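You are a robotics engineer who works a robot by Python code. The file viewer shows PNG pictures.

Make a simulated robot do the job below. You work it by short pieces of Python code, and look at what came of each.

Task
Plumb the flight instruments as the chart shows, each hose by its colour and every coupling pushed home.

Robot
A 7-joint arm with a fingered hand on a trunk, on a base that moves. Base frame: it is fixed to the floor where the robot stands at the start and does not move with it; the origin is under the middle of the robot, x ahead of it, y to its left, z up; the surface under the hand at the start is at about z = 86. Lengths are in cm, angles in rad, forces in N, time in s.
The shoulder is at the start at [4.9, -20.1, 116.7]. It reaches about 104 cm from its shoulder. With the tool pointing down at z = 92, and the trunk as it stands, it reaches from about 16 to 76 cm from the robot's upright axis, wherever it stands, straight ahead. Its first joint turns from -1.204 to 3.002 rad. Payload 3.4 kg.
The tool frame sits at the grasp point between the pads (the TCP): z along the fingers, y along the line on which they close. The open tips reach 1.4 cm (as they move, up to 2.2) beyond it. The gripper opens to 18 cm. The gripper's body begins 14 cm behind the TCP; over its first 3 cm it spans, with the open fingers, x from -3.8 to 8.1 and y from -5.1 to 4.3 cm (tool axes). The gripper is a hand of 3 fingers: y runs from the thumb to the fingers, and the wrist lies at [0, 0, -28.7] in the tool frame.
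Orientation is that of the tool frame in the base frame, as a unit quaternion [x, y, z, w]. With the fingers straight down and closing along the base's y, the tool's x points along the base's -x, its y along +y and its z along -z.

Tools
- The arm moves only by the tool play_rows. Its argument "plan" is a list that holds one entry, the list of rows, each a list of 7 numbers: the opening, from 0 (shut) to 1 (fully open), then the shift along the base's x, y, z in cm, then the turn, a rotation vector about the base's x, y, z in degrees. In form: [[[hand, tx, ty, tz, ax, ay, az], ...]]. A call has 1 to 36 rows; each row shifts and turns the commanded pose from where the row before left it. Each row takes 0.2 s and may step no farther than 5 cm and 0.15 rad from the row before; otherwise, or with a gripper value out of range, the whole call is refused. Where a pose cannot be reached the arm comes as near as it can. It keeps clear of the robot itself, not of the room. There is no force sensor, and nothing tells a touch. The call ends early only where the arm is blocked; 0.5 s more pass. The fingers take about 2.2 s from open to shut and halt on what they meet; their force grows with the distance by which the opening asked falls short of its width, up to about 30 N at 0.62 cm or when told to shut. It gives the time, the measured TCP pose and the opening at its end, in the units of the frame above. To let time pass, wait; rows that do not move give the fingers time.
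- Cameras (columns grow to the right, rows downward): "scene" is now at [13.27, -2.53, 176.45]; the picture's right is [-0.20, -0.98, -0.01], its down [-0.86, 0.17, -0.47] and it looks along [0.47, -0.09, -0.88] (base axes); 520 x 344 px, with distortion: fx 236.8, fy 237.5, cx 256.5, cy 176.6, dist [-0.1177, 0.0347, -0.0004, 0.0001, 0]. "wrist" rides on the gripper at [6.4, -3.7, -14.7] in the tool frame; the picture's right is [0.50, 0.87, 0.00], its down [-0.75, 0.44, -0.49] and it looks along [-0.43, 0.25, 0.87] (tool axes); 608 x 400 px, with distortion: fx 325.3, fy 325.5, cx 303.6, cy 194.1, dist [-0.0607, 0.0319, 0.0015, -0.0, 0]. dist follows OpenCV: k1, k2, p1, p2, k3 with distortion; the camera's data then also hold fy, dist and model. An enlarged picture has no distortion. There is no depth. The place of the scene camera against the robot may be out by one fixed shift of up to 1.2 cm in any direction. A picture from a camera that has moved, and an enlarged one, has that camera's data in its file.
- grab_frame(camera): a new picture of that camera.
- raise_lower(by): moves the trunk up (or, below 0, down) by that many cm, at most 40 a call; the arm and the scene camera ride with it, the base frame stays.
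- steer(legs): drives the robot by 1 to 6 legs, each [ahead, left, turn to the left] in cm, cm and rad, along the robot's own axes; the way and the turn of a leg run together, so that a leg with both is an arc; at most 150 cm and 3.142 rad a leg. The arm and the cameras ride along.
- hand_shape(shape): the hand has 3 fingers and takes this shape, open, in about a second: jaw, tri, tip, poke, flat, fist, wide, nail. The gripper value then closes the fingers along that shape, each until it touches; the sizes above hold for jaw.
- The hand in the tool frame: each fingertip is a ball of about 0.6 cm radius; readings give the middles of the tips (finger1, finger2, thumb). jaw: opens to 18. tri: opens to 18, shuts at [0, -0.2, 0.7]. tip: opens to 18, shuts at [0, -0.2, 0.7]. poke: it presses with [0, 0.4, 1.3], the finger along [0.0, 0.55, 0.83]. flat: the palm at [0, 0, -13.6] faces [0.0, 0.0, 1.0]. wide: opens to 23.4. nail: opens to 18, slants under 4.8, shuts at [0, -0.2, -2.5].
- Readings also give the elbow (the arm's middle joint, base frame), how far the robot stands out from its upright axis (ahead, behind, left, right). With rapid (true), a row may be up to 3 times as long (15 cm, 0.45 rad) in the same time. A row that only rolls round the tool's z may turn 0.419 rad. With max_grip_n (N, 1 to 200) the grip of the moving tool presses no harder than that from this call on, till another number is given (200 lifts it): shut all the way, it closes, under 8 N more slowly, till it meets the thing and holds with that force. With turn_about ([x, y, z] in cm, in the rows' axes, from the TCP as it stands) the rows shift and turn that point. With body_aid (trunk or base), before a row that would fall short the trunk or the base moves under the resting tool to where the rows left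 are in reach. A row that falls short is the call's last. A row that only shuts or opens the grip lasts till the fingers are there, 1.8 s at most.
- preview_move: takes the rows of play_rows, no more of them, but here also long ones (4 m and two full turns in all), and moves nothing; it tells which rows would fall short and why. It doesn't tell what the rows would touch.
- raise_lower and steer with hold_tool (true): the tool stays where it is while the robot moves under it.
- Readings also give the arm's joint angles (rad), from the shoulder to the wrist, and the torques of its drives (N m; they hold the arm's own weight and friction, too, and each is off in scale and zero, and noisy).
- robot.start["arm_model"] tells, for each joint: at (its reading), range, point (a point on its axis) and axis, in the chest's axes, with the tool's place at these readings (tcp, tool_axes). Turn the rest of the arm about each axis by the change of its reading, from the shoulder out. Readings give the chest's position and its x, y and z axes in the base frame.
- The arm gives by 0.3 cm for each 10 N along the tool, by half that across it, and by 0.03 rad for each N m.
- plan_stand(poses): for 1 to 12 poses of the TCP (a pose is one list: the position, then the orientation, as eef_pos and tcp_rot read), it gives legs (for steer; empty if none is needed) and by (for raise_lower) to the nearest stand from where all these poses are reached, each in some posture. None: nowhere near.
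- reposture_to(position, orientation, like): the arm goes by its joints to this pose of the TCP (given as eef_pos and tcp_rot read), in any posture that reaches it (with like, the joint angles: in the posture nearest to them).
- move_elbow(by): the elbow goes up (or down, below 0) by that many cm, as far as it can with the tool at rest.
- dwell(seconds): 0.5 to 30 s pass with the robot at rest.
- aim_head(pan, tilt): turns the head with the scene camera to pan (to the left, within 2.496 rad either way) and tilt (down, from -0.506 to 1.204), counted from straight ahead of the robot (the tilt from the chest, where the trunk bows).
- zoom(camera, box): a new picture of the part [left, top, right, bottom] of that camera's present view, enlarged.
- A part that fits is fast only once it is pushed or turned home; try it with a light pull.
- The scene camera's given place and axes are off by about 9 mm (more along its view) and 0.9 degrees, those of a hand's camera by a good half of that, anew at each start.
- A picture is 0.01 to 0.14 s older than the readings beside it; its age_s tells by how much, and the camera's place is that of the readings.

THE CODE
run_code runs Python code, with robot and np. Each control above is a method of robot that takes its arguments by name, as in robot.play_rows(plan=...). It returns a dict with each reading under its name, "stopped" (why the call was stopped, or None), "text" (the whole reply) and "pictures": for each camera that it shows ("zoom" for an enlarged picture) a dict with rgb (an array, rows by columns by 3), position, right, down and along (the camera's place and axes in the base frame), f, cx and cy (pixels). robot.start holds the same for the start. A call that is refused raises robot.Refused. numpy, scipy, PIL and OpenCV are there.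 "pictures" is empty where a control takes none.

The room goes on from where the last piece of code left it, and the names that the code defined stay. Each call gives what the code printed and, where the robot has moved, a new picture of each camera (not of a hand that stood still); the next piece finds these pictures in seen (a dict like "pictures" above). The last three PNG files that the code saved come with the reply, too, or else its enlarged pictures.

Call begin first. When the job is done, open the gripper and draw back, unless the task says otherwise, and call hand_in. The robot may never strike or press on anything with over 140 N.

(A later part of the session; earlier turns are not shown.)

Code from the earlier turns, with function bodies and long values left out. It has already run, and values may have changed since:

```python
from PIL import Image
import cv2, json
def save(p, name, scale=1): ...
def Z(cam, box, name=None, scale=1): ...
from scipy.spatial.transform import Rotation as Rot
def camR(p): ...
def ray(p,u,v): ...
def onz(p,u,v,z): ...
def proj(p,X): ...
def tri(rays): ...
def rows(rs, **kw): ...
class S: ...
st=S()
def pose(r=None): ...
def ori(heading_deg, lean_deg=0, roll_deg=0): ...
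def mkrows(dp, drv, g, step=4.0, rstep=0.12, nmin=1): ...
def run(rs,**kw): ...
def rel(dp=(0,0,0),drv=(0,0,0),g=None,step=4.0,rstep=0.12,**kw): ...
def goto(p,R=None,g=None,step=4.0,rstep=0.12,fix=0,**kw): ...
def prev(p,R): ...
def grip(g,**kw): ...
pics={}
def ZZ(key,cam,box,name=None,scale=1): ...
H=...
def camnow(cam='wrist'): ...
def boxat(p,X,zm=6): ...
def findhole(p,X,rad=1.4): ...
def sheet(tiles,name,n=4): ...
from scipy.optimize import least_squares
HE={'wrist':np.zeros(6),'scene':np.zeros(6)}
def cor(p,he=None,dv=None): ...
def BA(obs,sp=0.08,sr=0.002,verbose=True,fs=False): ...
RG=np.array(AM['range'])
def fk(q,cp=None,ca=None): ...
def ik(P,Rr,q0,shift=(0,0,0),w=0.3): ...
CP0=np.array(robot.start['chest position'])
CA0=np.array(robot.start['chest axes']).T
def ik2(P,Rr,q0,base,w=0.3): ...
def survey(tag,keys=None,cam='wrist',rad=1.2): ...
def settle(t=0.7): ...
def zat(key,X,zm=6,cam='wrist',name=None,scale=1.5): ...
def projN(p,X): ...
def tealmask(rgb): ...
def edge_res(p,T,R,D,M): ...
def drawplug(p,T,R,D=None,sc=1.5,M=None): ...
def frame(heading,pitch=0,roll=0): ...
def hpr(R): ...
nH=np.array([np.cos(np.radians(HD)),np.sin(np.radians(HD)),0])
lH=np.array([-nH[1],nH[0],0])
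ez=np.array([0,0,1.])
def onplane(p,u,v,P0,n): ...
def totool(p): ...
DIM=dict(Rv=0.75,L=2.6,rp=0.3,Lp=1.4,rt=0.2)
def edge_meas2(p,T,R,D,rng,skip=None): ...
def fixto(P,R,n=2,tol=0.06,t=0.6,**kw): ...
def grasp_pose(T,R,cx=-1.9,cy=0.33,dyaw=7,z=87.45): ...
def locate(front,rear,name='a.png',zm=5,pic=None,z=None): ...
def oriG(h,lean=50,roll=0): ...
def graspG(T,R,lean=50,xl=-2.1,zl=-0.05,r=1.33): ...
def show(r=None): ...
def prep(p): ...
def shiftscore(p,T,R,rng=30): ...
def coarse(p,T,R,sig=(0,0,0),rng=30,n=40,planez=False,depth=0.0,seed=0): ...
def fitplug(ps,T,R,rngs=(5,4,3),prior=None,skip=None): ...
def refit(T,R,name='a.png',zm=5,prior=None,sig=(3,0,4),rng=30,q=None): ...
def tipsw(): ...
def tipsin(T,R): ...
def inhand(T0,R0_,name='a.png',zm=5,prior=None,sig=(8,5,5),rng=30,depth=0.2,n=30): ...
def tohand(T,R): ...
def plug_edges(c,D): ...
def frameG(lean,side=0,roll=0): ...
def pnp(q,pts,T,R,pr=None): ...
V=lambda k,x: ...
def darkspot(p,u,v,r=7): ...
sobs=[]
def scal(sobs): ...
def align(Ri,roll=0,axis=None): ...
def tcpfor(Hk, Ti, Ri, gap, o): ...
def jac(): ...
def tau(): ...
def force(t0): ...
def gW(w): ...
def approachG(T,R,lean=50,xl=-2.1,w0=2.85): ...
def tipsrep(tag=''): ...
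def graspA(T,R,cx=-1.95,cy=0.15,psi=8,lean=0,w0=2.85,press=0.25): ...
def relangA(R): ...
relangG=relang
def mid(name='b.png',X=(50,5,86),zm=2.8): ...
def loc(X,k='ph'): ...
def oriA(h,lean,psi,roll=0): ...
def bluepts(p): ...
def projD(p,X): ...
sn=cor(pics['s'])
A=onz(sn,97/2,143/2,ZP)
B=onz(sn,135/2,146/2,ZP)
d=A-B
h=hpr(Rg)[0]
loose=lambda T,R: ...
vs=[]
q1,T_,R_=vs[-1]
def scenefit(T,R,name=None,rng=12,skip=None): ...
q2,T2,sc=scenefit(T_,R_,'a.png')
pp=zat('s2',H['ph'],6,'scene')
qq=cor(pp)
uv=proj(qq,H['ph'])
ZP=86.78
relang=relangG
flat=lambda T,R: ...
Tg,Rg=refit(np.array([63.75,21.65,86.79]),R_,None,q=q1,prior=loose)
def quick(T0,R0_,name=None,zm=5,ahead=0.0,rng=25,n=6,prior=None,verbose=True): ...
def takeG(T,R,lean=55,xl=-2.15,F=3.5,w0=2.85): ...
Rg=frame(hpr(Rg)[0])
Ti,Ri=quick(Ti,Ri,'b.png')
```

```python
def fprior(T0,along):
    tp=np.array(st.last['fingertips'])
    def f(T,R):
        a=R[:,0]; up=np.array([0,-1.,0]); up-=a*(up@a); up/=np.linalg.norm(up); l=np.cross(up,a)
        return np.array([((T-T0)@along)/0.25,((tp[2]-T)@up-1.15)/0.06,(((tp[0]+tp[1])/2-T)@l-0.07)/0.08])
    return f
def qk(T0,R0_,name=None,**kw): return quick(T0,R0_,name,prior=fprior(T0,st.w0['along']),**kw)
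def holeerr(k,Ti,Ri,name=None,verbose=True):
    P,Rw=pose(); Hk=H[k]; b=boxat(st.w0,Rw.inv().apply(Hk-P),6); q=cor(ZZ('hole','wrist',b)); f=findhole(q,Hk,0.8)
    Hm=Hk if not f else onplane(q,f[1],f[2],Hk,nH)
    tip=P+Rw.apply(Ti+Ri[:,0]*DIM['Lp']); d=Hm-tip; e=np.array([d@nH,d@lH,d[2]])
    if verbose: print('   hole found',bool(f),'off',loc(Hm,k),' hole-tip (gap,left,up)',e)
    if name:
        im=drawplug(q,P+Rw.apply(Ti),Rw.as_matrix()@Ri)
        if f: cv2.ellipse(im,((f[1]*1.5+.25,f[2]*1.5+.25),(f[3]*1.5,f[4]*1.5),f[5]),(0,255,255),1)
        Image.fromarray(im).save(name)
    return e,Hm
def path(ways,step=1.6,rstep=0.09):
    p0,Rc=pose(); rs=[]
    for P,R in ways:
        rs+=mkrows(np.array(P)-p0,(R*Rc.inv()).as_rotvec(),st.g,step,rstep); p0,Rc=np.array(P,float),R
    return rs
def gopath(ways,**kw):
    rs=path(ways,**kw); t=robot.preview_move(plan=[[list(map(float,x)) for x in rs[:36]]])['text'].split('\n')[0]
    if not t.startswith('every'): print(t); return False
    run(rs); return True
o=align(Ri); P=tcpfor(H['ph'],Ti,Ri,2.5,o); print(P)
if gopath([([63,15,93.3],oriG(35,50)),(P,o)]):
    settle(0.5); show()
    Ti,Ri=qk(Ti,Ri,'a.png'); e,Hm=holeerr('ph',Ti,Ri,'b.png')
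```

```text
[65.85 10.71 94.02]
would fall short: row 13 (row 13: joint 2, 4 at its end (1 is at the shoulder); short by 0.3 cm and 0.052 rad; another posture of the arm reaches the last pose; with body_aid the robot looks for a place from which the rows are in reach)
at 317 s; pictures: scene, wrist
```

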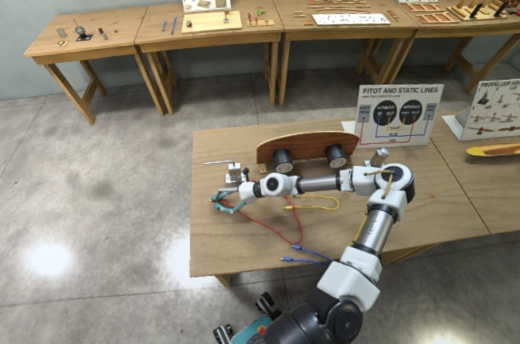

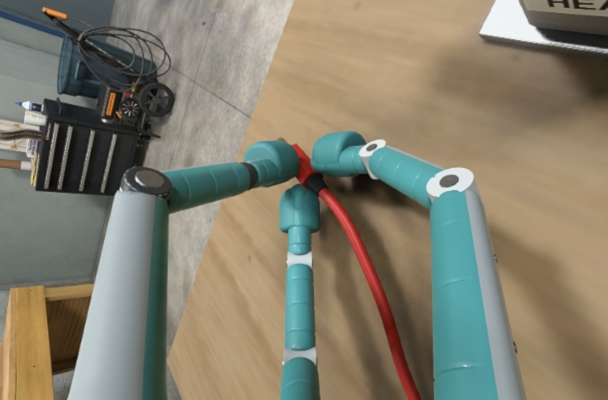

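```python
show()
def pv(ways,**kw):
    rs=path(ways,**kw); return len(rs),robot.preview_move(plan=[[list(map(float,x)) for x in rs[:36]]])['text'].split('\n')[0]
for w_ in [[([63,15,93.3],oriG(35,50))],[([62,12,93.3],oriG(45,48)),(P,o)],[([61,11,93.5],oriG(55,48)),([63.5,11,94],oriG(25,46)),(P,o)],[([64,14,93.5],oriG(45,40)),([65,11,94],oriG(10,40)),(P,o)]]:
    print(pv(w_),pv(w_,step=1.2,rstep=0.06))
```

```text
t 317.0 p [63.15 19.28 89.49] zt head 72.0 lean 54.7 side -0.1 w 1.4 tips [[1.21, 0.4, 0.7], [-1.23, 0.41, 0.75], [-0.05, -1.02, 0.58]] q [-0.958, 1.894, 0.534, 2.011, -0.585, 0.134, -1.169] elbow [40.6, -32.16, 120.84]
(8, 'every row is in reach') (11, 'every row is in reach')
(16, 'every row is in reach') (24, 'would fall short: row 21 (row 21: joint 2, 4 at its end (1 is at the shoulder); short by 0.2 cm and 0.052 rad; another posture of the arm reaches the last pose; with body_aid the robot looks for a place from which the rows are in reach)')
(18, 'would fall short: row 15 (row 15: joint 2, 4 at its end (1 is at the shoulder); short by 0.3 cm and 0.087 rad; another posture of the arm reaches the last pose; with body_aid the robot looks for a place from which the rows are in reach)') (26, 'would fall short: row 21, 24 (row 21: joint 2, 4 at its end (1 is at the shoulder); short by 0.2 cm and 0.07 rad; another posture of the arm reaches the last pose; with body_aid the robot looks for a place from which the rows are in reach)')
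(17, 'every row is in reach') (26, 'every row is in reach')
at 317 s; pictures: scene, wrist
```

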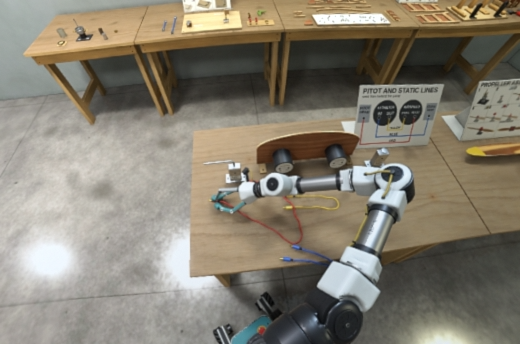

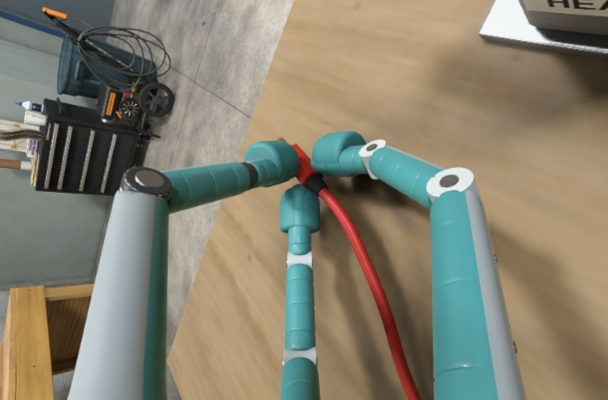

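```python
if gopath([([64,14,93.5],oriG(45,40)),([65,11,94],oriG(10,40)),(P,o)],step=1.2,rstep=0.07):
    settle(0.5); show()
    Ti,Ri=qk(Ti,Ri,'a.png'); e,Hm=holeerr('ph',Ti,Ri,'b.png')
```

```text
t 322.5 p [65.7  10.71 93.9 ] zt head -4.8 lean 52.0 side -0.1 w 1.02 tips [[0.85, 0.55, 0.7], [-1.01, 0.48, 0.73], [0.0, -1.07, 0.74]] q [-0.693, 2.567, 0.328, 2.501, 0.62, -1.3, -0.581] elbow [45.67, -12.79, 137.53]
t 322.5 w 1.02 T [-0.22 -1.68  2.56] lean/side [34.6  3.1] world hpr [-1.5 17.3  3.4] sc 1.67 n 10 inl 0.70 tips [[-2.94, -0.89, 0.33], [-2.76, 0.96, 0.2], [-1.54, -0.04, 1.16]]
   hole found True off [-0.    0.13 -0.07]  hole-tip (gap,left,up) [ 2.29 -0.1  -0.99]
at 323 s; pictures: scene, wrist, a.png, b.png
```

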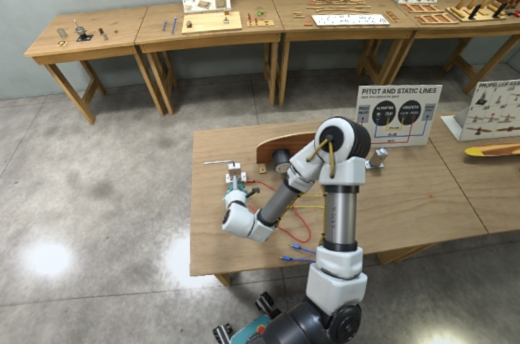

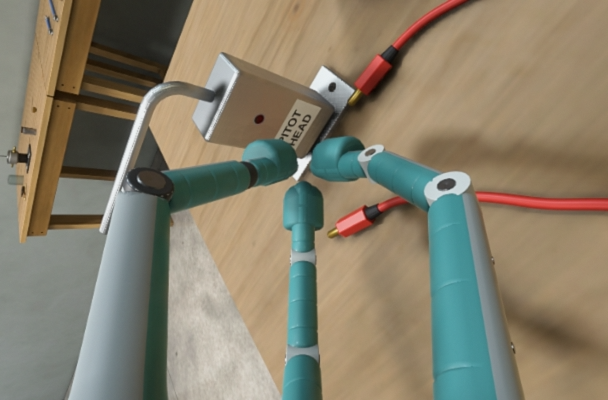

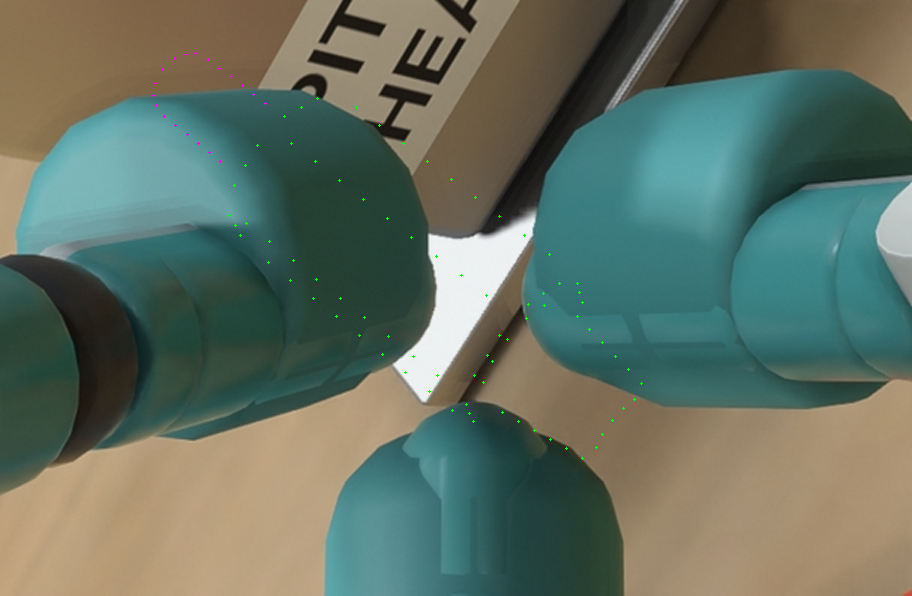

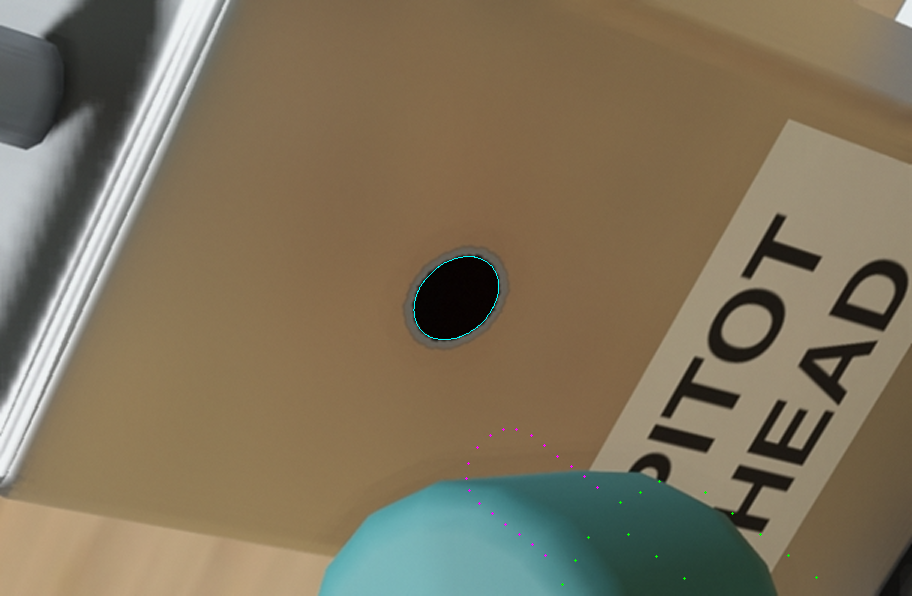

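```python
grip(0.3)
print(prev([63,8,101],oriG(10,30))); goto([63,8,101],oriG(10,30)); settle(); show()
tg=[(k,H[k]-nH*d+[0,0,0.7],oriG(-5,l)) for k in ['ph','aIN','sP','sv'] for d,l in [(6,55),(2,68)]]
tg+=[('pick red',np.array([62,8,88]),oriG(45,55)),('pick y',np.array([56,-13,88]),oriG(80,55)),('pick y2',np.array([60,-18,88]),oriG(10,55))]
qG=np.array([-0.7,1.9,0.9,2.1,-1.9,1.2,1.0])
def ik3(P,Rr,q0,base,dz=0,w=0.3):
    B=Rot.from_euler('z',base[2]).as_matrix(); cp=B@CP0+[base[0],base[1],dz]; ca=B@CA0; mid_=RG.mean(1); hw=(RG[:,1]-RG[:,0])/2
    def res(q):
        p,R,_=fk(q,cp,ca); return np.concatenate([(p-P)*3,(R*Rr.inv()).as_rotvec()*100,w*((q-mid_)/hw)**5*3,0.05*(q-q0)])
    s=least_squares(res,np.clip(q0,RG[:,0]+1e-3,RG[:,1]-1e-3),bounds=(RG[:,0],RG[:,1]))
    return s.x,round(float(np.linalg.norm(s.fun[:6])),2),round(float(np.min(np.minimum(s.x-RG[:,0],RG[:,1]-s.x))),2),fk(s.x,cp,ca)[2][3]
for bb,dz in [((-8,20,0.4),0),((-6,25,0.3),0),((-5,22,0.4),12)]:
    print(bb,dz)
    for n,P_,o_ in tg: print('  ',n,*ik3(P_,o_,qG,bb,dz))
```

```text
every row is in reach
fingertips at the last pose, as now bent (base frame): [[62.4, 5.0, 99.5], [61.5, 10.7, 99.5], [66.3, 8.6, 102.1]]
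t 325.7 p [ 62.99   8.14 101.09] zt head 9.5 lean 30.0 side -0.2 w 5.5 tips [[2.89, 1.74, 0.73], [-2.92, 1.82, 0.73], [-0.01, -3.26, 0.66]] q [-0.14, 2.543, 0.166, 2.468, 1.372, -0.675, -1.454] elbow [32.13, -19.51, 147.25]
(-8, 20, 0.4) 0
   ph [-0.76  2.24  0.62  2.05 -2.4   1.15  1.89] 0.01 0.32 [ 34.81 -15.09 131.42]
   ph [-0.88  2.32  0.59  2.04 -2.72  1.26  2.13] 0.02 0.14 [ 37.1  -11.93 130.04]
   aIN [-0.44  1.27  0.66  2.11 -2.47  1.15  0.92] 0.01 0.39 [ 16.43 -31.99 107.32]
   aIN [-0.06  0.76  0.54  2.1  -2.77  1.08  0.49] 0.02 0.09 [ 13.59 -22.65  89.81]
   sP [-0.44  0.85  1.16  1.63 -2.05  1.06 -0.19] 0.0 0.72 [  6.37 -29.07  95.98]
   sP [-0.38  0.78  1.05  1.57 -1.99  0.74 -0.32] 0.0 0.78 [  6.35 -27.33  93.47]
   sv [-0.38  1.    1.31  0.98 -1.79  1.08 -0.79] 0.0 0.78 [ 10.7  -30.92 100.3 ]
   sv [-0.24  0.95  1.18  0.9  -1.57  0.86 -1.03] 0.0 0.86 [ 12.21 -29.18  97.63]
   pick red [-0.23  1.2   0.26  1.85 -1.63  0.66 -0.37] 0.0 0.67 [ 17.1  -30.4  103.23]
   pick y [-0.42  1.27  0.45  1.15 -0.81  1.43 -1.71] 0.0 0.57 [ 16.38 -31.76 106.42]
   pick y2 [-0.41  0.7   0.94  1.92 -2.06  1.02 -0.2 ] 0.0 0.6 [  3.69 -25.85  91.56]
(-6, 25, 0.3) 0
   ph [-0.76  2.23  0.63  2.09 -2.43  1.1   1.85] 0.01 0.33 [ 32.87 -14.55 131.31]
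   ph [-0.88  2.31  0.6   2.08 -2.77  1.22  2.11] 0.02 0.09 [ 35.53 -11.62 129.92]
   aIN [-0.38  1.28  0.6   2.08 -2.41  1.07  0.82] 0.01 0.44 [ 13.69 -28.99 107.13]
   aIN [-0.01  0.71  0.53  2.05 -2.68  1.03  0.33] 0.02 0.18 [ 12.1  -17.92  88.47]
   sP [-0.39  0.93  1.06  1.52 -1.95  1.01 -0.28] 0.0 0.76 [  6.22 -26.26  97.67]
   sP [-0.33  0.87  0.94  1.45 -1.84  0.69 -0.44] 0.0 0.82 [  6.45 -24.74  95.23]
   sv [-0.27  1.14  1.08  0.78 -1.61  1.03 -0.93] 0.0 0.74 [ 12.01 -28.28 103.66]
   sv [-0.09  1.08  0.92  0.69 -1.36  0.85 -1.19] 0.0 0.65 [ 14.05 -26.63 100.9 ]
   pick red [-0.16  1.21  0.17  1.81 -1.51  0.67 -0.53] 0.0 0.7 [ 15.01 -27.39 103.33]
   pick y [-0.26  1.47 -0.02  1.08 -0.49  1.4  -1.91] 0.0 0.61 [ 17.49 -28.79 112.03]
   pick y2 [-0.39  0.76  0.88  1.83 -1.96  0.99 -0.3 ] 0.0 0.68 [  3.11 -22.88  92.66]
(-5, 22, 0.4) 12
   ph [-1.    2.33  0.53  2.08 -2.68  1.19  2.23] 0.03 0.15 [ 41.55  -9.22 138.81]
   ph [-1.09  2.57  0.38  2.   -2.86  1.34  2.57] 0.42 0.0 [ 44.21  -0.63 138.22]
   aIN [-0.3   0.73  0.57  2.1  -2.69  1.07  0.51] 0.02 0.17 [ 10.17 -22.61 102.33]
   aIN [ 0.1   0.02  0.88  1.98 -2.66  0.89 -0.46] 0.02 0.2 [10.45  3.22 90.31]
   sP [-0.43  0.66  1.07  1.54 -2.    0.87 -0.42] 0.0 0.72 [  5.33 -23.44 103.15]
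   sP [-0.33  0.61  0.96  1.41 -1.79  0.58 -0.72] 0.0 0.82 [  6.62 -20.99 100.57]
   sv [-0.33  0.9   1.2   0.82 -1.65  0.95 -1.07] 0.0 0.79 [ 12.47 -27.01 108.43]
   sv [-1.15  1.32  0.74  0.8  -2.86 -0.53  1.39] 0.38 0.0 [ 16.23 -31.85 124.13]
   pick red [-0.78  1.84  0.03  1.76 -1.79 -0.28  0.21] 0.01 0.37 [ 31.02 -24.73 132.93]
   pick y [-0.35  1.19  0.16  1.03 -0.73  1.37 -1.96] 0.0 0.64 [ 18.35 -28.88 114.9 ]
   pick y2 [-0.42  0.48  0.87  1.78 -2.02  0.84 -0.53] 0.0 0.74 [  1.71 -18.45  98.89]
at 326 s; pictures: scene, wrist
```

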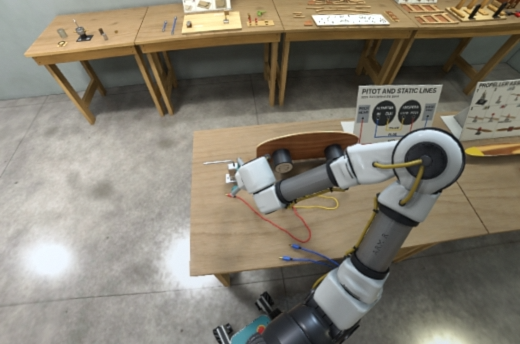

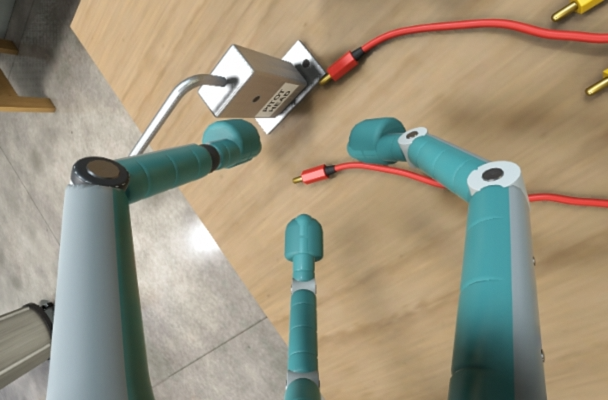

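```python
print(prev([62,3,112],oriG(10,15))); goto([62,3,112],oriG(10,15)); settle()
r=robot.aim_head(pan=2.0,tilt=1.1); st.last=r; save(robot.grab_frame(camera='scene')['pictures']['scene'],'a.png',1.5)
r=robot.aim_head(pan=-0.62,tilt=0.98); st.last=r; show()
```

```text
every row is in reach
fingertips at the last pose, as now bent (base frame): [[61.1, -0.3, 110.8], [60.1, 5.5, 110.8], [65.4, 3.4, 112.1]]
t 334.0 p [ 62.18   2.74 111.72] zt head 9.9 lean 15.3 side -0.1 w 5.5 tips [[2.89, 1.74, 0.73], [-2.92, 1.82, 0.73], [-0.01, -3.26, 0.66]] q [-0.063, 2.302, 0.49, 2.145, 2.075, -1.241, -2.11] elbow [31.45, -26.82, 142.6]
at 334 s; pictures: scene, wrist, a.png
```

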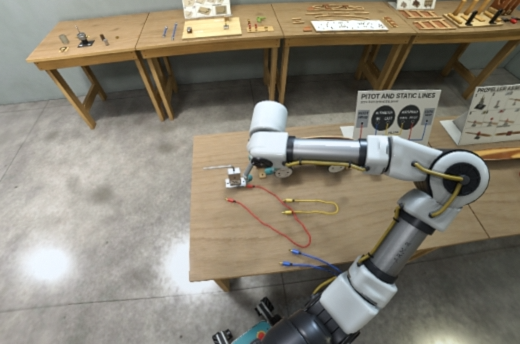

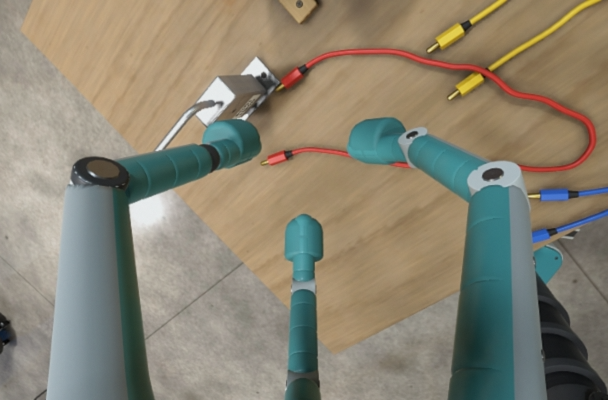

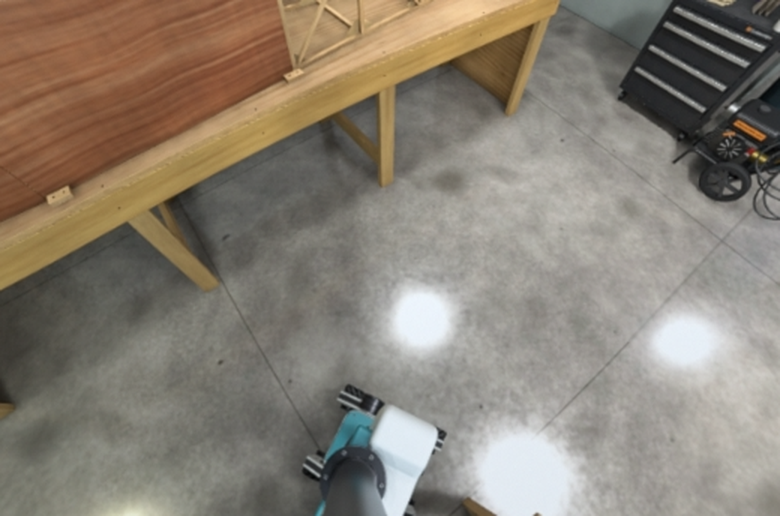

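```python
r=robot.steer(legs=[[-5,13,0]]); st.last=r; settle(3); print(st.last['robot x, y, heading'],st.last['stopped'])
goto([48,0,118],oriG(20,15)); settle(); show()
b=st.last['robot x, y, heading']; Pq=np.array([48,0,118.]); oq=oriG(30,35)
q,e,m,el=ik3(Pq,oq,np.array([-0.3,1.4,0.6,1.9,-1.5,1.3,0.3]),b); print(q,e,m,el)
r=robot.reposture_to(position=list(Pq),orientation=list(oq.as_quat()),like=list(map(float,q))); st.last=r; settle(1); show()
r=robot.aim_head(pan=-0.68,tilt=0.92); st.last=r
```

```text
[-7.7, 21.91, 0.4] None
t 341.3 p [ 48.86  -1.61 117.68] zt head 22.1 lean 15.0 side 0.6 w 5.5 tips [[2.89, 1.74, 0.73], [-2.92, 1.82, 0.73], [-0.01, -3.26, 0.66]] q [0.386, 2.007, 0.319, 2.117, 2.108, -1.625, -2.466] elbow [16.52, -27.44, 134.0]
[-0.43  1.5   1.36  1.99 -1.44  1.77  0.27] 0.01 0.24 [ 20.55 -30.39 116.82]
Traceback (most recent call last):
  File "code57", line 6, in <module>
    r=robot.reposture_to(position=list(Pq),orientation=list(oq.as_quat()),like=list(map(float,q))); st.last=r; settle(1); show()
Refused: it found no way there; nothing moved
at 341 s; pictures: scene, wrist
```

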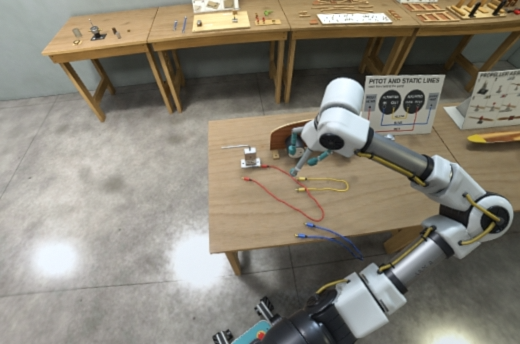

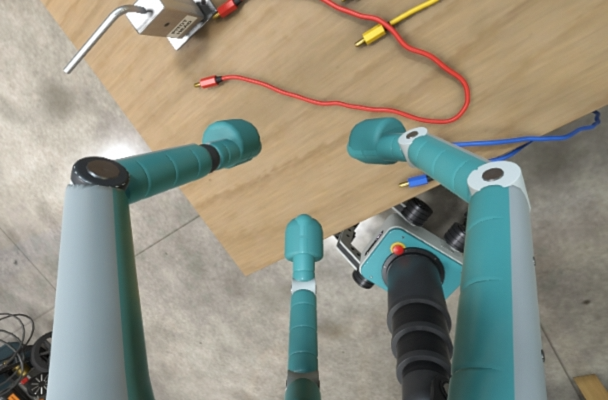

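```python
def byq(q):
    p,R,pts=fk(np.array(q,float)); print('to',p,'tool z',R.as_matrix()[:,2],'wrist',pts[5],'elbow',pts[3])
    assert p[2]>110
    r=robot.reposture_to(position=list(map(float,p)),orientation=list(map(float,R.as_quat())),like=list(map(float,q))); st.last=r; settle(0.5); print(st.last['joint angles'],r['stopped'])
seq=[[0.2,1.8,0.5,2.05,2.0,-0.9,-2.3],[0.0,1.6,0.7,2.0,1.8,-0.3,-2.1],[0.0,1.6,0.7,2.0,-1.2,0.3,0.2],[-0.2,1.5,1.0,2.0,-1.4,1.0,0.2],list(q)]
for s_ in seq:
    p,R,pts=fk(np.array(s_)); print(p,R.as_matrix()[:,2])
for s_ in seq: byq(s_)
r=robot.aim_head(pan=-0.68,tilt=0.92); st.last=r; show()
```

```text
[ 60.21  14.08 128.91] [ 0.51  0.72 -0.47]
[ 65.81  10.03 144.94] [0.6  0.76 0.23]
[ 54.31  18.75 144.94] [0.57 0.79 0.23]
[ 55.96  12.47 128.39] [ 0.66  0.67 -0.33]
[ 48.37  -0.36 117.54] [ 0.49  0.29 -0.82]
to [ 60.21  14.08 128.91] tool z [ 0.51  0.72 -0.47] wrist [ 45.69  -6.62 142.54] elbow [ 21.29 -29.14 126.67]
[0.351, 1.883, 0.298, 2.037, 2.103, -0.822, -2.374] None
to [ 65.48  11.04 145.18] tool z [0.6  0.76 0.23] wrist [ 48.14 -10.92 138.69] elbow [ 22.41 -29.05 119.53]
[0.482, 1.932, -0.138, 2.004, 1.169, 0.194, -1.337] None
to [ 54.02  19.66 144.89] tool z [0.57 0.79 0.22] wrist [ 37.63  -3.02 138.44] elbow [ 22.42 -29.16 119.4 ]
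[0.525, 2.288, -0.126, 2.0, -1.854, -0.349, 1.325] None
to [ 55.56  13.41 128.71] tool z [ 0.66  0.67 -0.33] wrist [ 36.51  -5.9  138.16] elbow [ 21.37 -29.6  116.17]
[0.75, 2.087, -0.407, 2.077, -0.742, 0.417, -0.229] None
to [ 48.01   0.45 117.83] tool z [ 0.5   0.29 -0.82] wrist [ 33.78  -7.81 141.36] elbow [ 20.63 -30.   116.69]
[-0.087, 1.485, 1.002, 2.021, -1.468, 1.773, 0.297] None
t 361.9 p [ 47.99   0.55 117.7 ] zt head 30.0 lean 34.9 side 0.0 w 5.5 tips [[2.89, 1.74, 0.73], [-2.92, 1.82, 0.73], [-0.01, -3.26, 0.66]] q [-0.087, 1.485, 1.002, 2.021, -1.468, 1.773, 0.297] elbow [20.77, -29.72, 117.37]
at 362 s; pictures: scene, wrist
```

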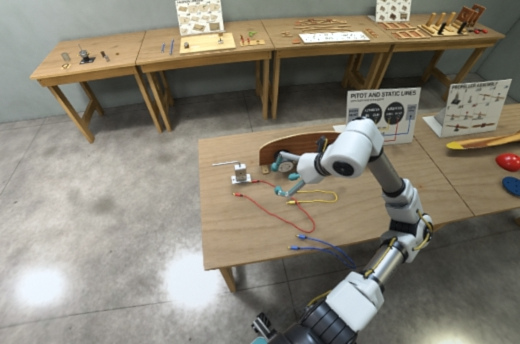

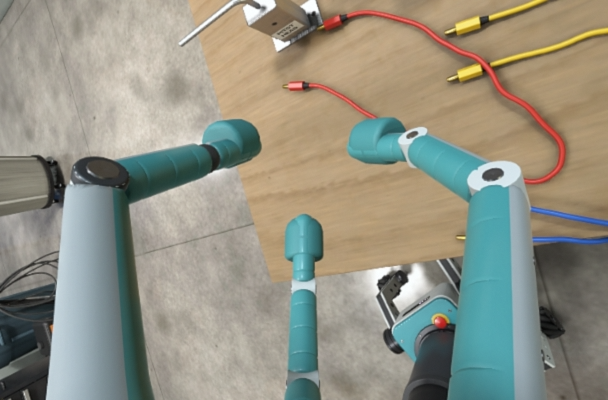

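```python
def topview(name='a.png',xr=(26,80),yr=(-66,32),z=86.6,ppc=12,nz=2):
    xs=np.arange(xr[1],xr[0],-1/ppc); ys=np.arange(yr[1],yr[0],-1/ppc); Y,X=np.meshgrid(ys,xs); G=np.c_[X.ravel(),Y.ravel(),np.full(X.size,z)]
    p0=cor(camnow('scene')); out=np.zeros((*X.shape,3),np.uint8); ed=np.linspace(yr[1],yr[0],nz+1); h,w=p0['rgb'].shape[:2]
    for i in range(nz):
        c=np.array([[x,y,z] for x in xr for y in ed[i:i+2]]); uv=projD(p0,c); l,t=uv.min(0); r,b=uv.max(0)
        bw=max(r-l,(b-t)*w/h)+4; bh=bw*h/w; l=np.clip((l+r-bw)/2,0,w-bw); t=np.clip((t+b-bh)/2,0,h-bh)
        q=cor(ZZ('top','scene',[l,t,l+bw,t+bh])); uv=projN(q,G).astype(np.float32).reshape(*X.shape,2)
        im=cv2.remap(q['rgb'],uv[...,0],uv[...,1],cv2.INTER_CUBIC); m=(Y<=ed[i])&(Y>=ed[i+1]); out[m]=im[m]
    ov=out.copy()
    for x in range(int(np.ceil(xr[0]/5))*5,xr[1],5):
        v=int((xr[1]-x)*ppc); cv2.line(ov,(0,v),(out.shape[1],v),(255,255,255),1); cv2.putText(out,str(x),(2,v-2),0,0.45,(0,255,255),1)
    for y in range(int(np.ceil(yr[0]/5))*5,yr[1],5):
        u=int((yr[1]-y)*ppc); cv2.line(ov,(u,0),(u,out.shape[0]),(255,255,255),1); cv2.putText(out,str(y),(u+2,12),0,0.45,(0,255,255),1)
    Image.fromarray(cv2.addWeighted(out,0.8,ov,0.2,0)).save(name); st.tv=(xr,yr,ppc)
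def tv(u,v):
    xr,yr,ppc=st.tv; return np.array([xr[1]-v/ppc,yr[1]-u/ppc,ZP])
goto([40,-28,118],oriG(20,25)); settle()
topview()
```

```text
at 365 s; pictures: scene, wrist, a.png
```

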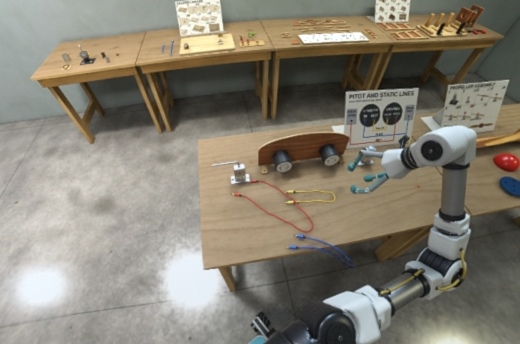

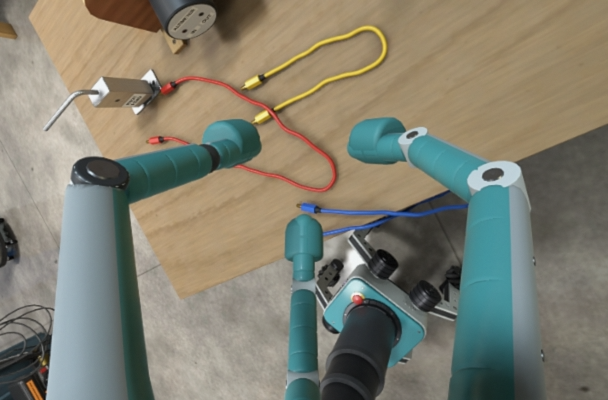

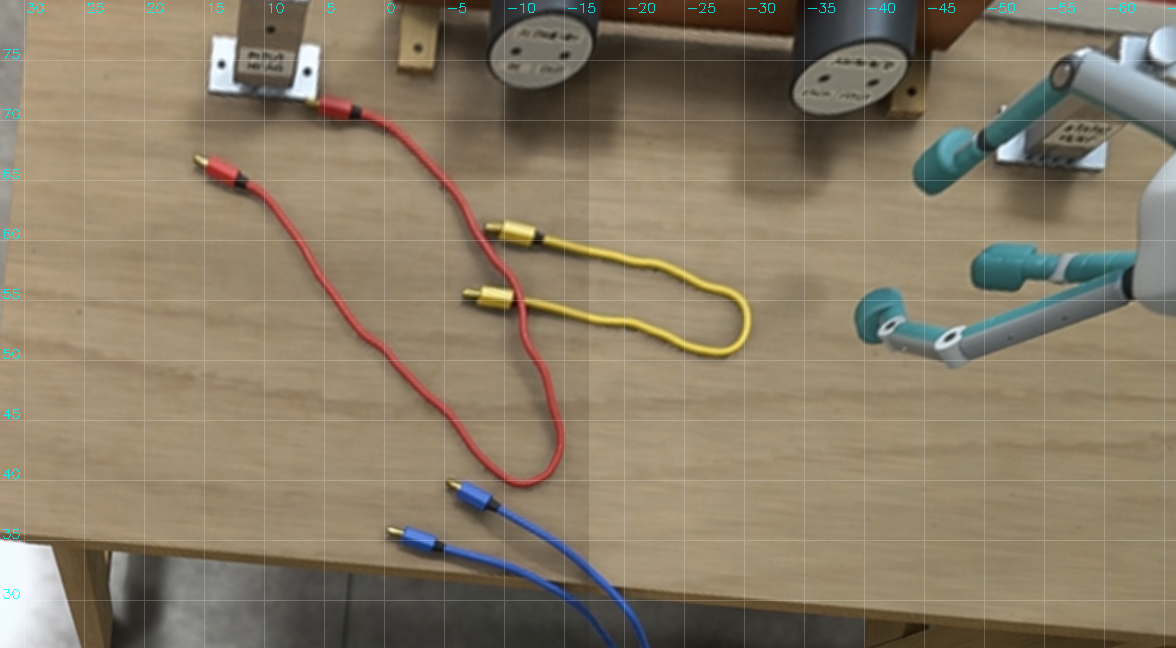

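```python
def guess(front,rear):
    A,B=np.array(front,float),np.array(rear,float); A=np.r_[A[:2],ZP]; B=np.r_[B[:2],ZP]; d=A-B; R=frame(np.degrees(np.arctan2(d[1],d[0]))); return (A+B)/2+R[:,0]*1.3,R
def colmask(rgb,col):
    hsv=cv2.cvtColor(rgb,cv2.COLOR_RGB2HSV); h,s,v=[hsv[...,i].astype(int) for i in range(3)]
    if col=='yellow': return (h>=20)&(h<=35)&(s>140)&(v>50)
    if col=='red': return ((h<=6)|(h>=172))&(s>120)&(v>40)
    if col=='blue': return (h>=103)&(h<=125)&(s>110)&(v>40)
def ridge(X,col,name=None,rad=2.0,z=86.43):
    X=np.array([X[0],X[1],z]); q=cor(zat('r',X,4)); m=colmask(q['rgb'],col); m=cv2.morphologyEx(m.astype(np.uint8),cv2.MORPH_CLOSE,np.ones((5,5),np.uint8))>0
    v,u=np.nonzero(m); d=np.c_[(u-q['cx'])/q['f'],(v-q['cy'])/q['f'],np.ones(len(u))]@camR(q).T; W=q['position']+d*((z-q['position'][2])/d[:,2])[:,None]
    c=X.copy()
    for _ in range(3):
        s_=W[np.linalg.norm(W-c,axis=1)<rad]; m_=s_.mean(0); dv=np.linalg.svd(s_-m_,full_matrices=False)[2][0]; nv=np.cross(ez,dv); o_=(s_-m_)@nv
        m_=m_+nv*(np.percentile(o_,3)+np.percentile(o_,97))/2; c=m_+dv*((X-m_)@dv)
    print('ridge',c,'heading %.1f'%(np.degrees(np.arctan2(dv[1],dv[0]))%180),'width %.2f'%(np.percentile(o_,98)-np.percentile(o_,2)))
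    if name:
        im=q['rgb'].copy(); a=projN(q,np.array([c-dv*rad,c,c+dv*rad])).astype(int); cv2.line(im,tuple(a[0]),tuple(a[2]),(0,255,0),1); cv2.circle(im,tuple(a[1]),3,(0,255,0),1); Image.fromarray(im).save(name)
    return c,np.degrees(np.arctan2(dv[1],dv[0]))%180
Tg,Rg=guess(tv(503,231),tv(535,236)); print(Tg,hpr(Rg))
P,o=graspG(Tg,Rg,55)
if gopath([(P+[-3,0,12],o),(P+[0,0,3],o)],step=4,rstep=0.12):
    grip(0.3); settle(); show()
    Tg,Rg=refit(Tg,Rg,'a.png',5,sig=(5,0,6),rng=60)
    rc,rh=ridge(tv(560,307),'yellow','b.png')
```

```text
[60.74 -9.97 86.78] [81.12 -0.    0.  ]
t 369.6 p [ 60.38 -12.07  90.65] zt head 81.4 lean 54.9 side 0.1 w 5.5 tips [[2.89, 1.74, 0.73], [-2.92, 1.82, 0.73], [-0.01, -3.26, 0.66]] q [-0.873, 1.576, 0.431, 1.059, -0.3, 1.332, -1.953] elbow [22.17, -29.49, 117.48]
plug [60.74 -9.73 86.9 ] [76.82  0.25 -1.24] sc 4.91 86 med 0.25 inl 0.98 sd [0.01 0.02 0.02] [0.15 0.16 0.08]
ridge [ 54.04 -14.6   86.43] heading 80.0 width 0.74
at 370 s; pictures: scene, wrist, a.png, b.png
```

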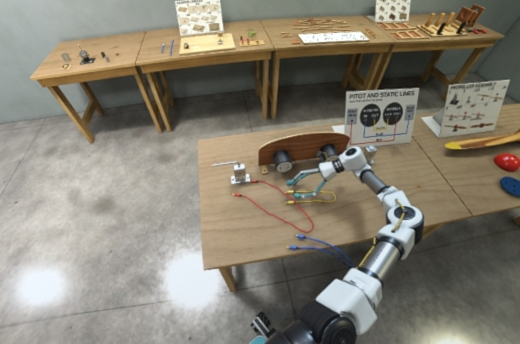

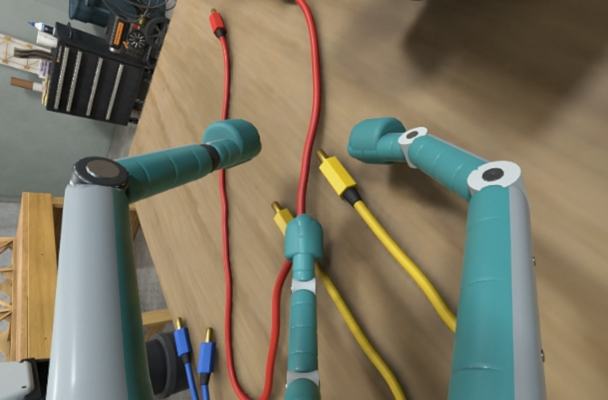

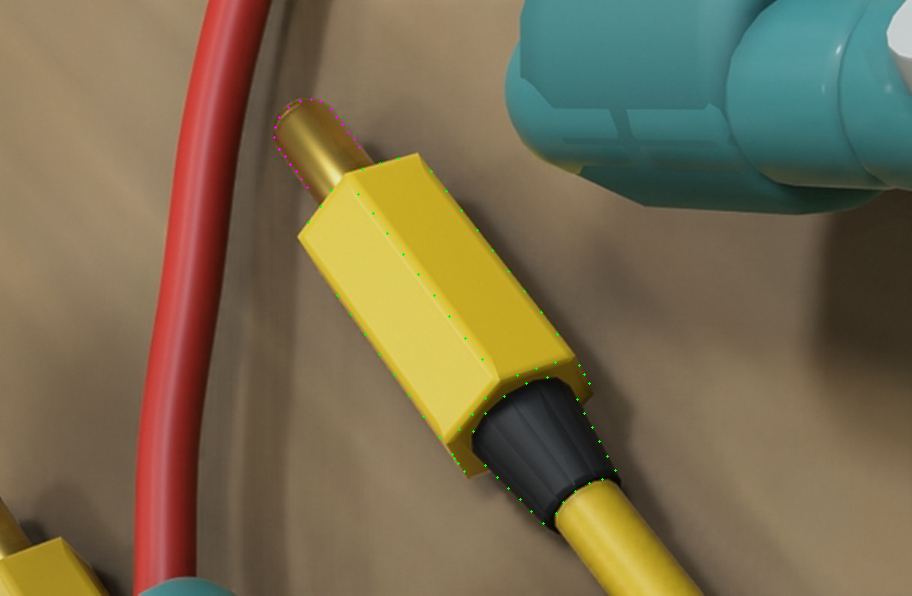

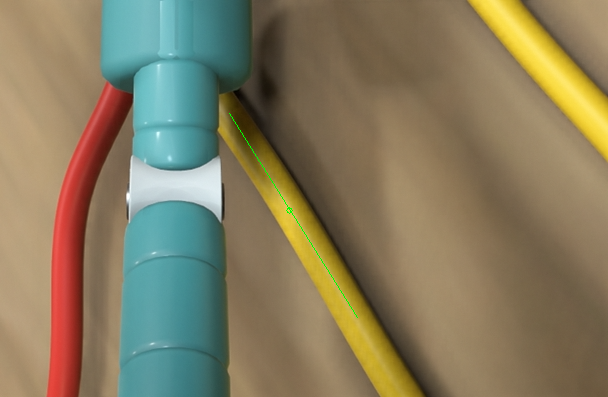

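```python
rc,rh=ridge([53.7,-16.6],'yellow')
Rg=frame(hpr(Rg)[0])
t0=takeG(Tg,Rg,55,-2.05,3.5)
Ti,Ri=qk(*tohand(Tg,Rg),'a.png')
rel([0,0,0.6],step=0.3); rel([0,0,1.0],step=0.5); settle(0.5)
Ti,Ri=qk(Ti,Ri,None)
def over(rc,z,Ti,Ri,h=None,lean=55,xs=-1.8):
    o=oriG(hpr(pose()[1].as_matrix()@Ri)[0] if h is None else h,lean); return np.array([rc[0],rc[1],z])-o.apply(Ti+Ri[:,0]*xs),o
P,o=over(rc,88.1,Ti,Ri)
goto(P,o,step=1.0); settle(0.6); Ti,Ri=qk(Ti,Ri,'b.png')
P,o=over(rc,87.45,Ti,Ri); t0=tau(); goto(P,o,step=0.35); settle(0.6); Ti,Ri=qk(Ti,Ri,'c.png'); print(pose()[0]+pose()[1].apply(Ti+Ri[:,0]*-1.8),rc,force(t0))
```

```text
ridge [ 53.65 -16.59  86.43] heading 78.5 width 0.73
above [[-2.19, -1.9, 0.34], [-2.21, 1.64, 0.39], [-0.37, -0.15, 2.81]]
down [ 60.41 -11.96  87.82] [[-2.2, -1.92, -0.26], [-2.19, 1.5, -0.24], [-0.42, -0.23, 2.18]] [ 0.5  -0.1   2.03]
1.96 [[-2.03, -1.32, -0.24], [-2.05, 1.45, -0.25], [-0.62, 0.09, 1.85]] [0.1  0.3  2.44]
1.5 [[-1.99, -1.2, -0.16], [-1.99, 1.39, -0.26], [-0.87, 0.09, 1.56]] [-0.4   0.18  4.34]
0.98 [[-1.85, -1.28, -0.17], [-1.85, 1.13, -0.17], [-0.88, -0.09, 1.32]] [-0.37 -0.15  4.31]
t 385.3 w 0.98 T [ 0.24 -0.71  2.27] lean/side [55.1 -0.8] world hpr [76.  -0.   0.4] sc 3.37 n 50 inl 0.88 tips [[-1.96, -1.01, -0.23], [-1.99, 1.4, -0.25], [-1.0, 0.2, 1.25]]
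t 388.1 w 0.81 T [ 0.   -0.84  2.22] lean/side [55.1  0.5] world hpr [77.4 -0.   7.7] sc 1.61 n 7 inl 1.00 tips [[-2.1, -0.52, -0.04], [-2.04, 0.47, -0.1], [-1.03, 0.13, 1.12]]
t 391.6 w 0.97 T [ 0.25 -0.88  2.28] lean/side [50.9  0.6] world hpr [78.3  4.  13.1] sc 1.78 n 28 inl 0.75 tips [[-2.15, -0.74, 0.08], [-2.21, 1.25, -0.41], [-1.02, 0.5, 1.12]]
t 393.0 w 0.97 T [ 0.35 -0.94  2.51] lean/side [53.9  1.4] world hpr [79.5  1.1 11.6] sc 1.93 n 28 inl 0.64 tips [[-2.37, -0.62, 0.0], [-2.4, 1.39, -0.43], [-1.3, 0.58, 1.14]]
[ 53.73 -16.42  87.43] [ 53.65 -16.59  86.43] [ 0.17  0.41 -0.17]
at 393 s; pictures: scene, wrist, a.png, b.png, c.png
```

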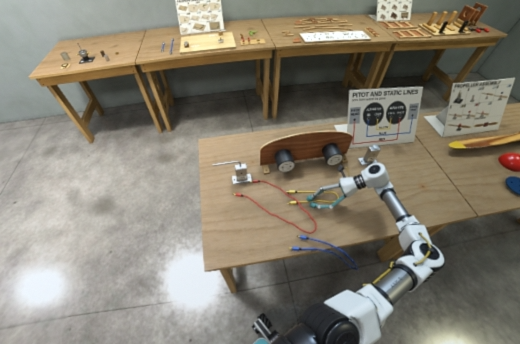

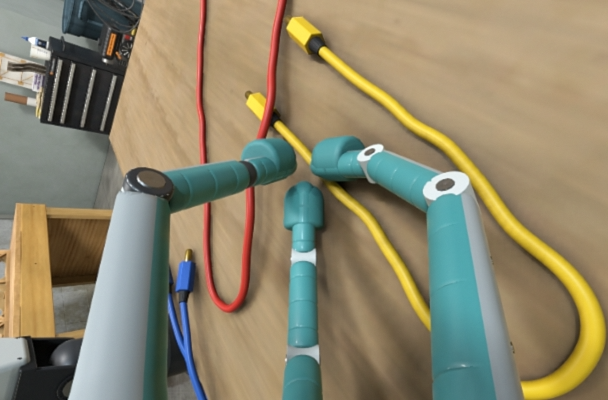

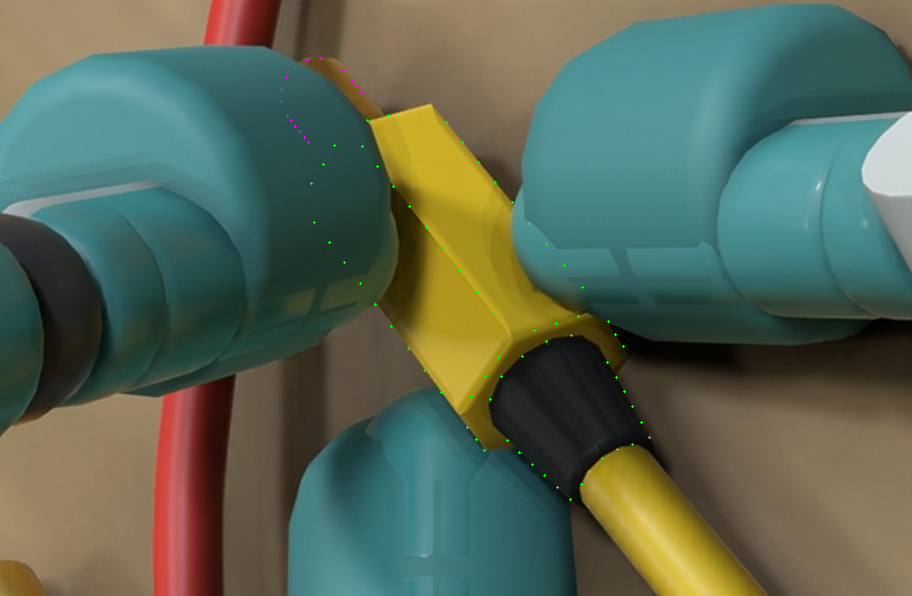

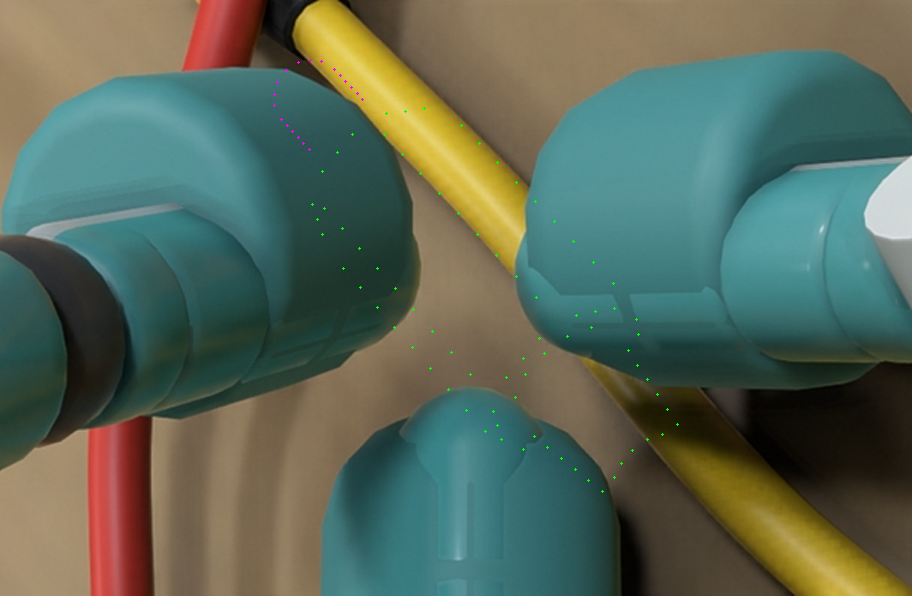

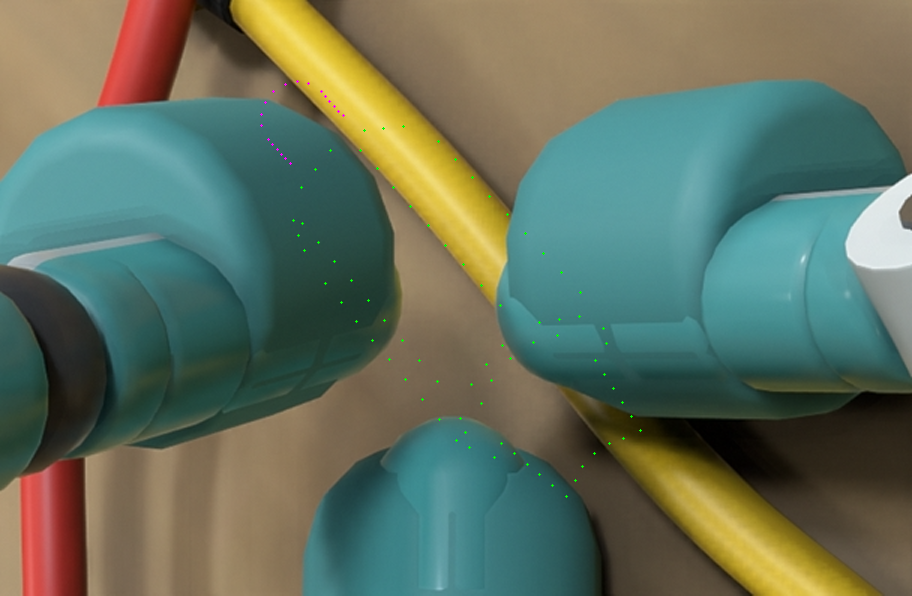

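```python
def locate2(front,rear,pic,name='a.png',**kw):
    p0=cor(pic); T,R=guess(onz(p0,*front,ZP),onz(p0,*rear,ZP)); return T,R
pw=camnow(); Tg,Rg=locate2((294,27),(316,43),pw); print(Tg,hpr(Rg))
rel([0,0,3],g=0.3)
P,o=graspG(Tg,Rg,55); gopath([(P+[0,0,3],o)],step=3); settle()
Tg,Rg=refit(Tg,Rg,'a.png',5,sig=(8,0,6),rng=60)
rc,rh=ridge([53.7,-16.6],'yellow','b.png')
```

```text
[60.98 -9.39 86.78] [78.1 -0.   0. ]
plug [61.   -9.45 86.94] [74.49  0.37 -1.25] sc 4.92 86 med 0.27 inl 0.98 sd [0.01 0.02 0.02] [0.15 0.17 0.07]
ridge [ 53.56 -16.57  86.43] heading 78.4 width 0.72
at 396 s; pictures: scene, wrist, a.png, b.png
```

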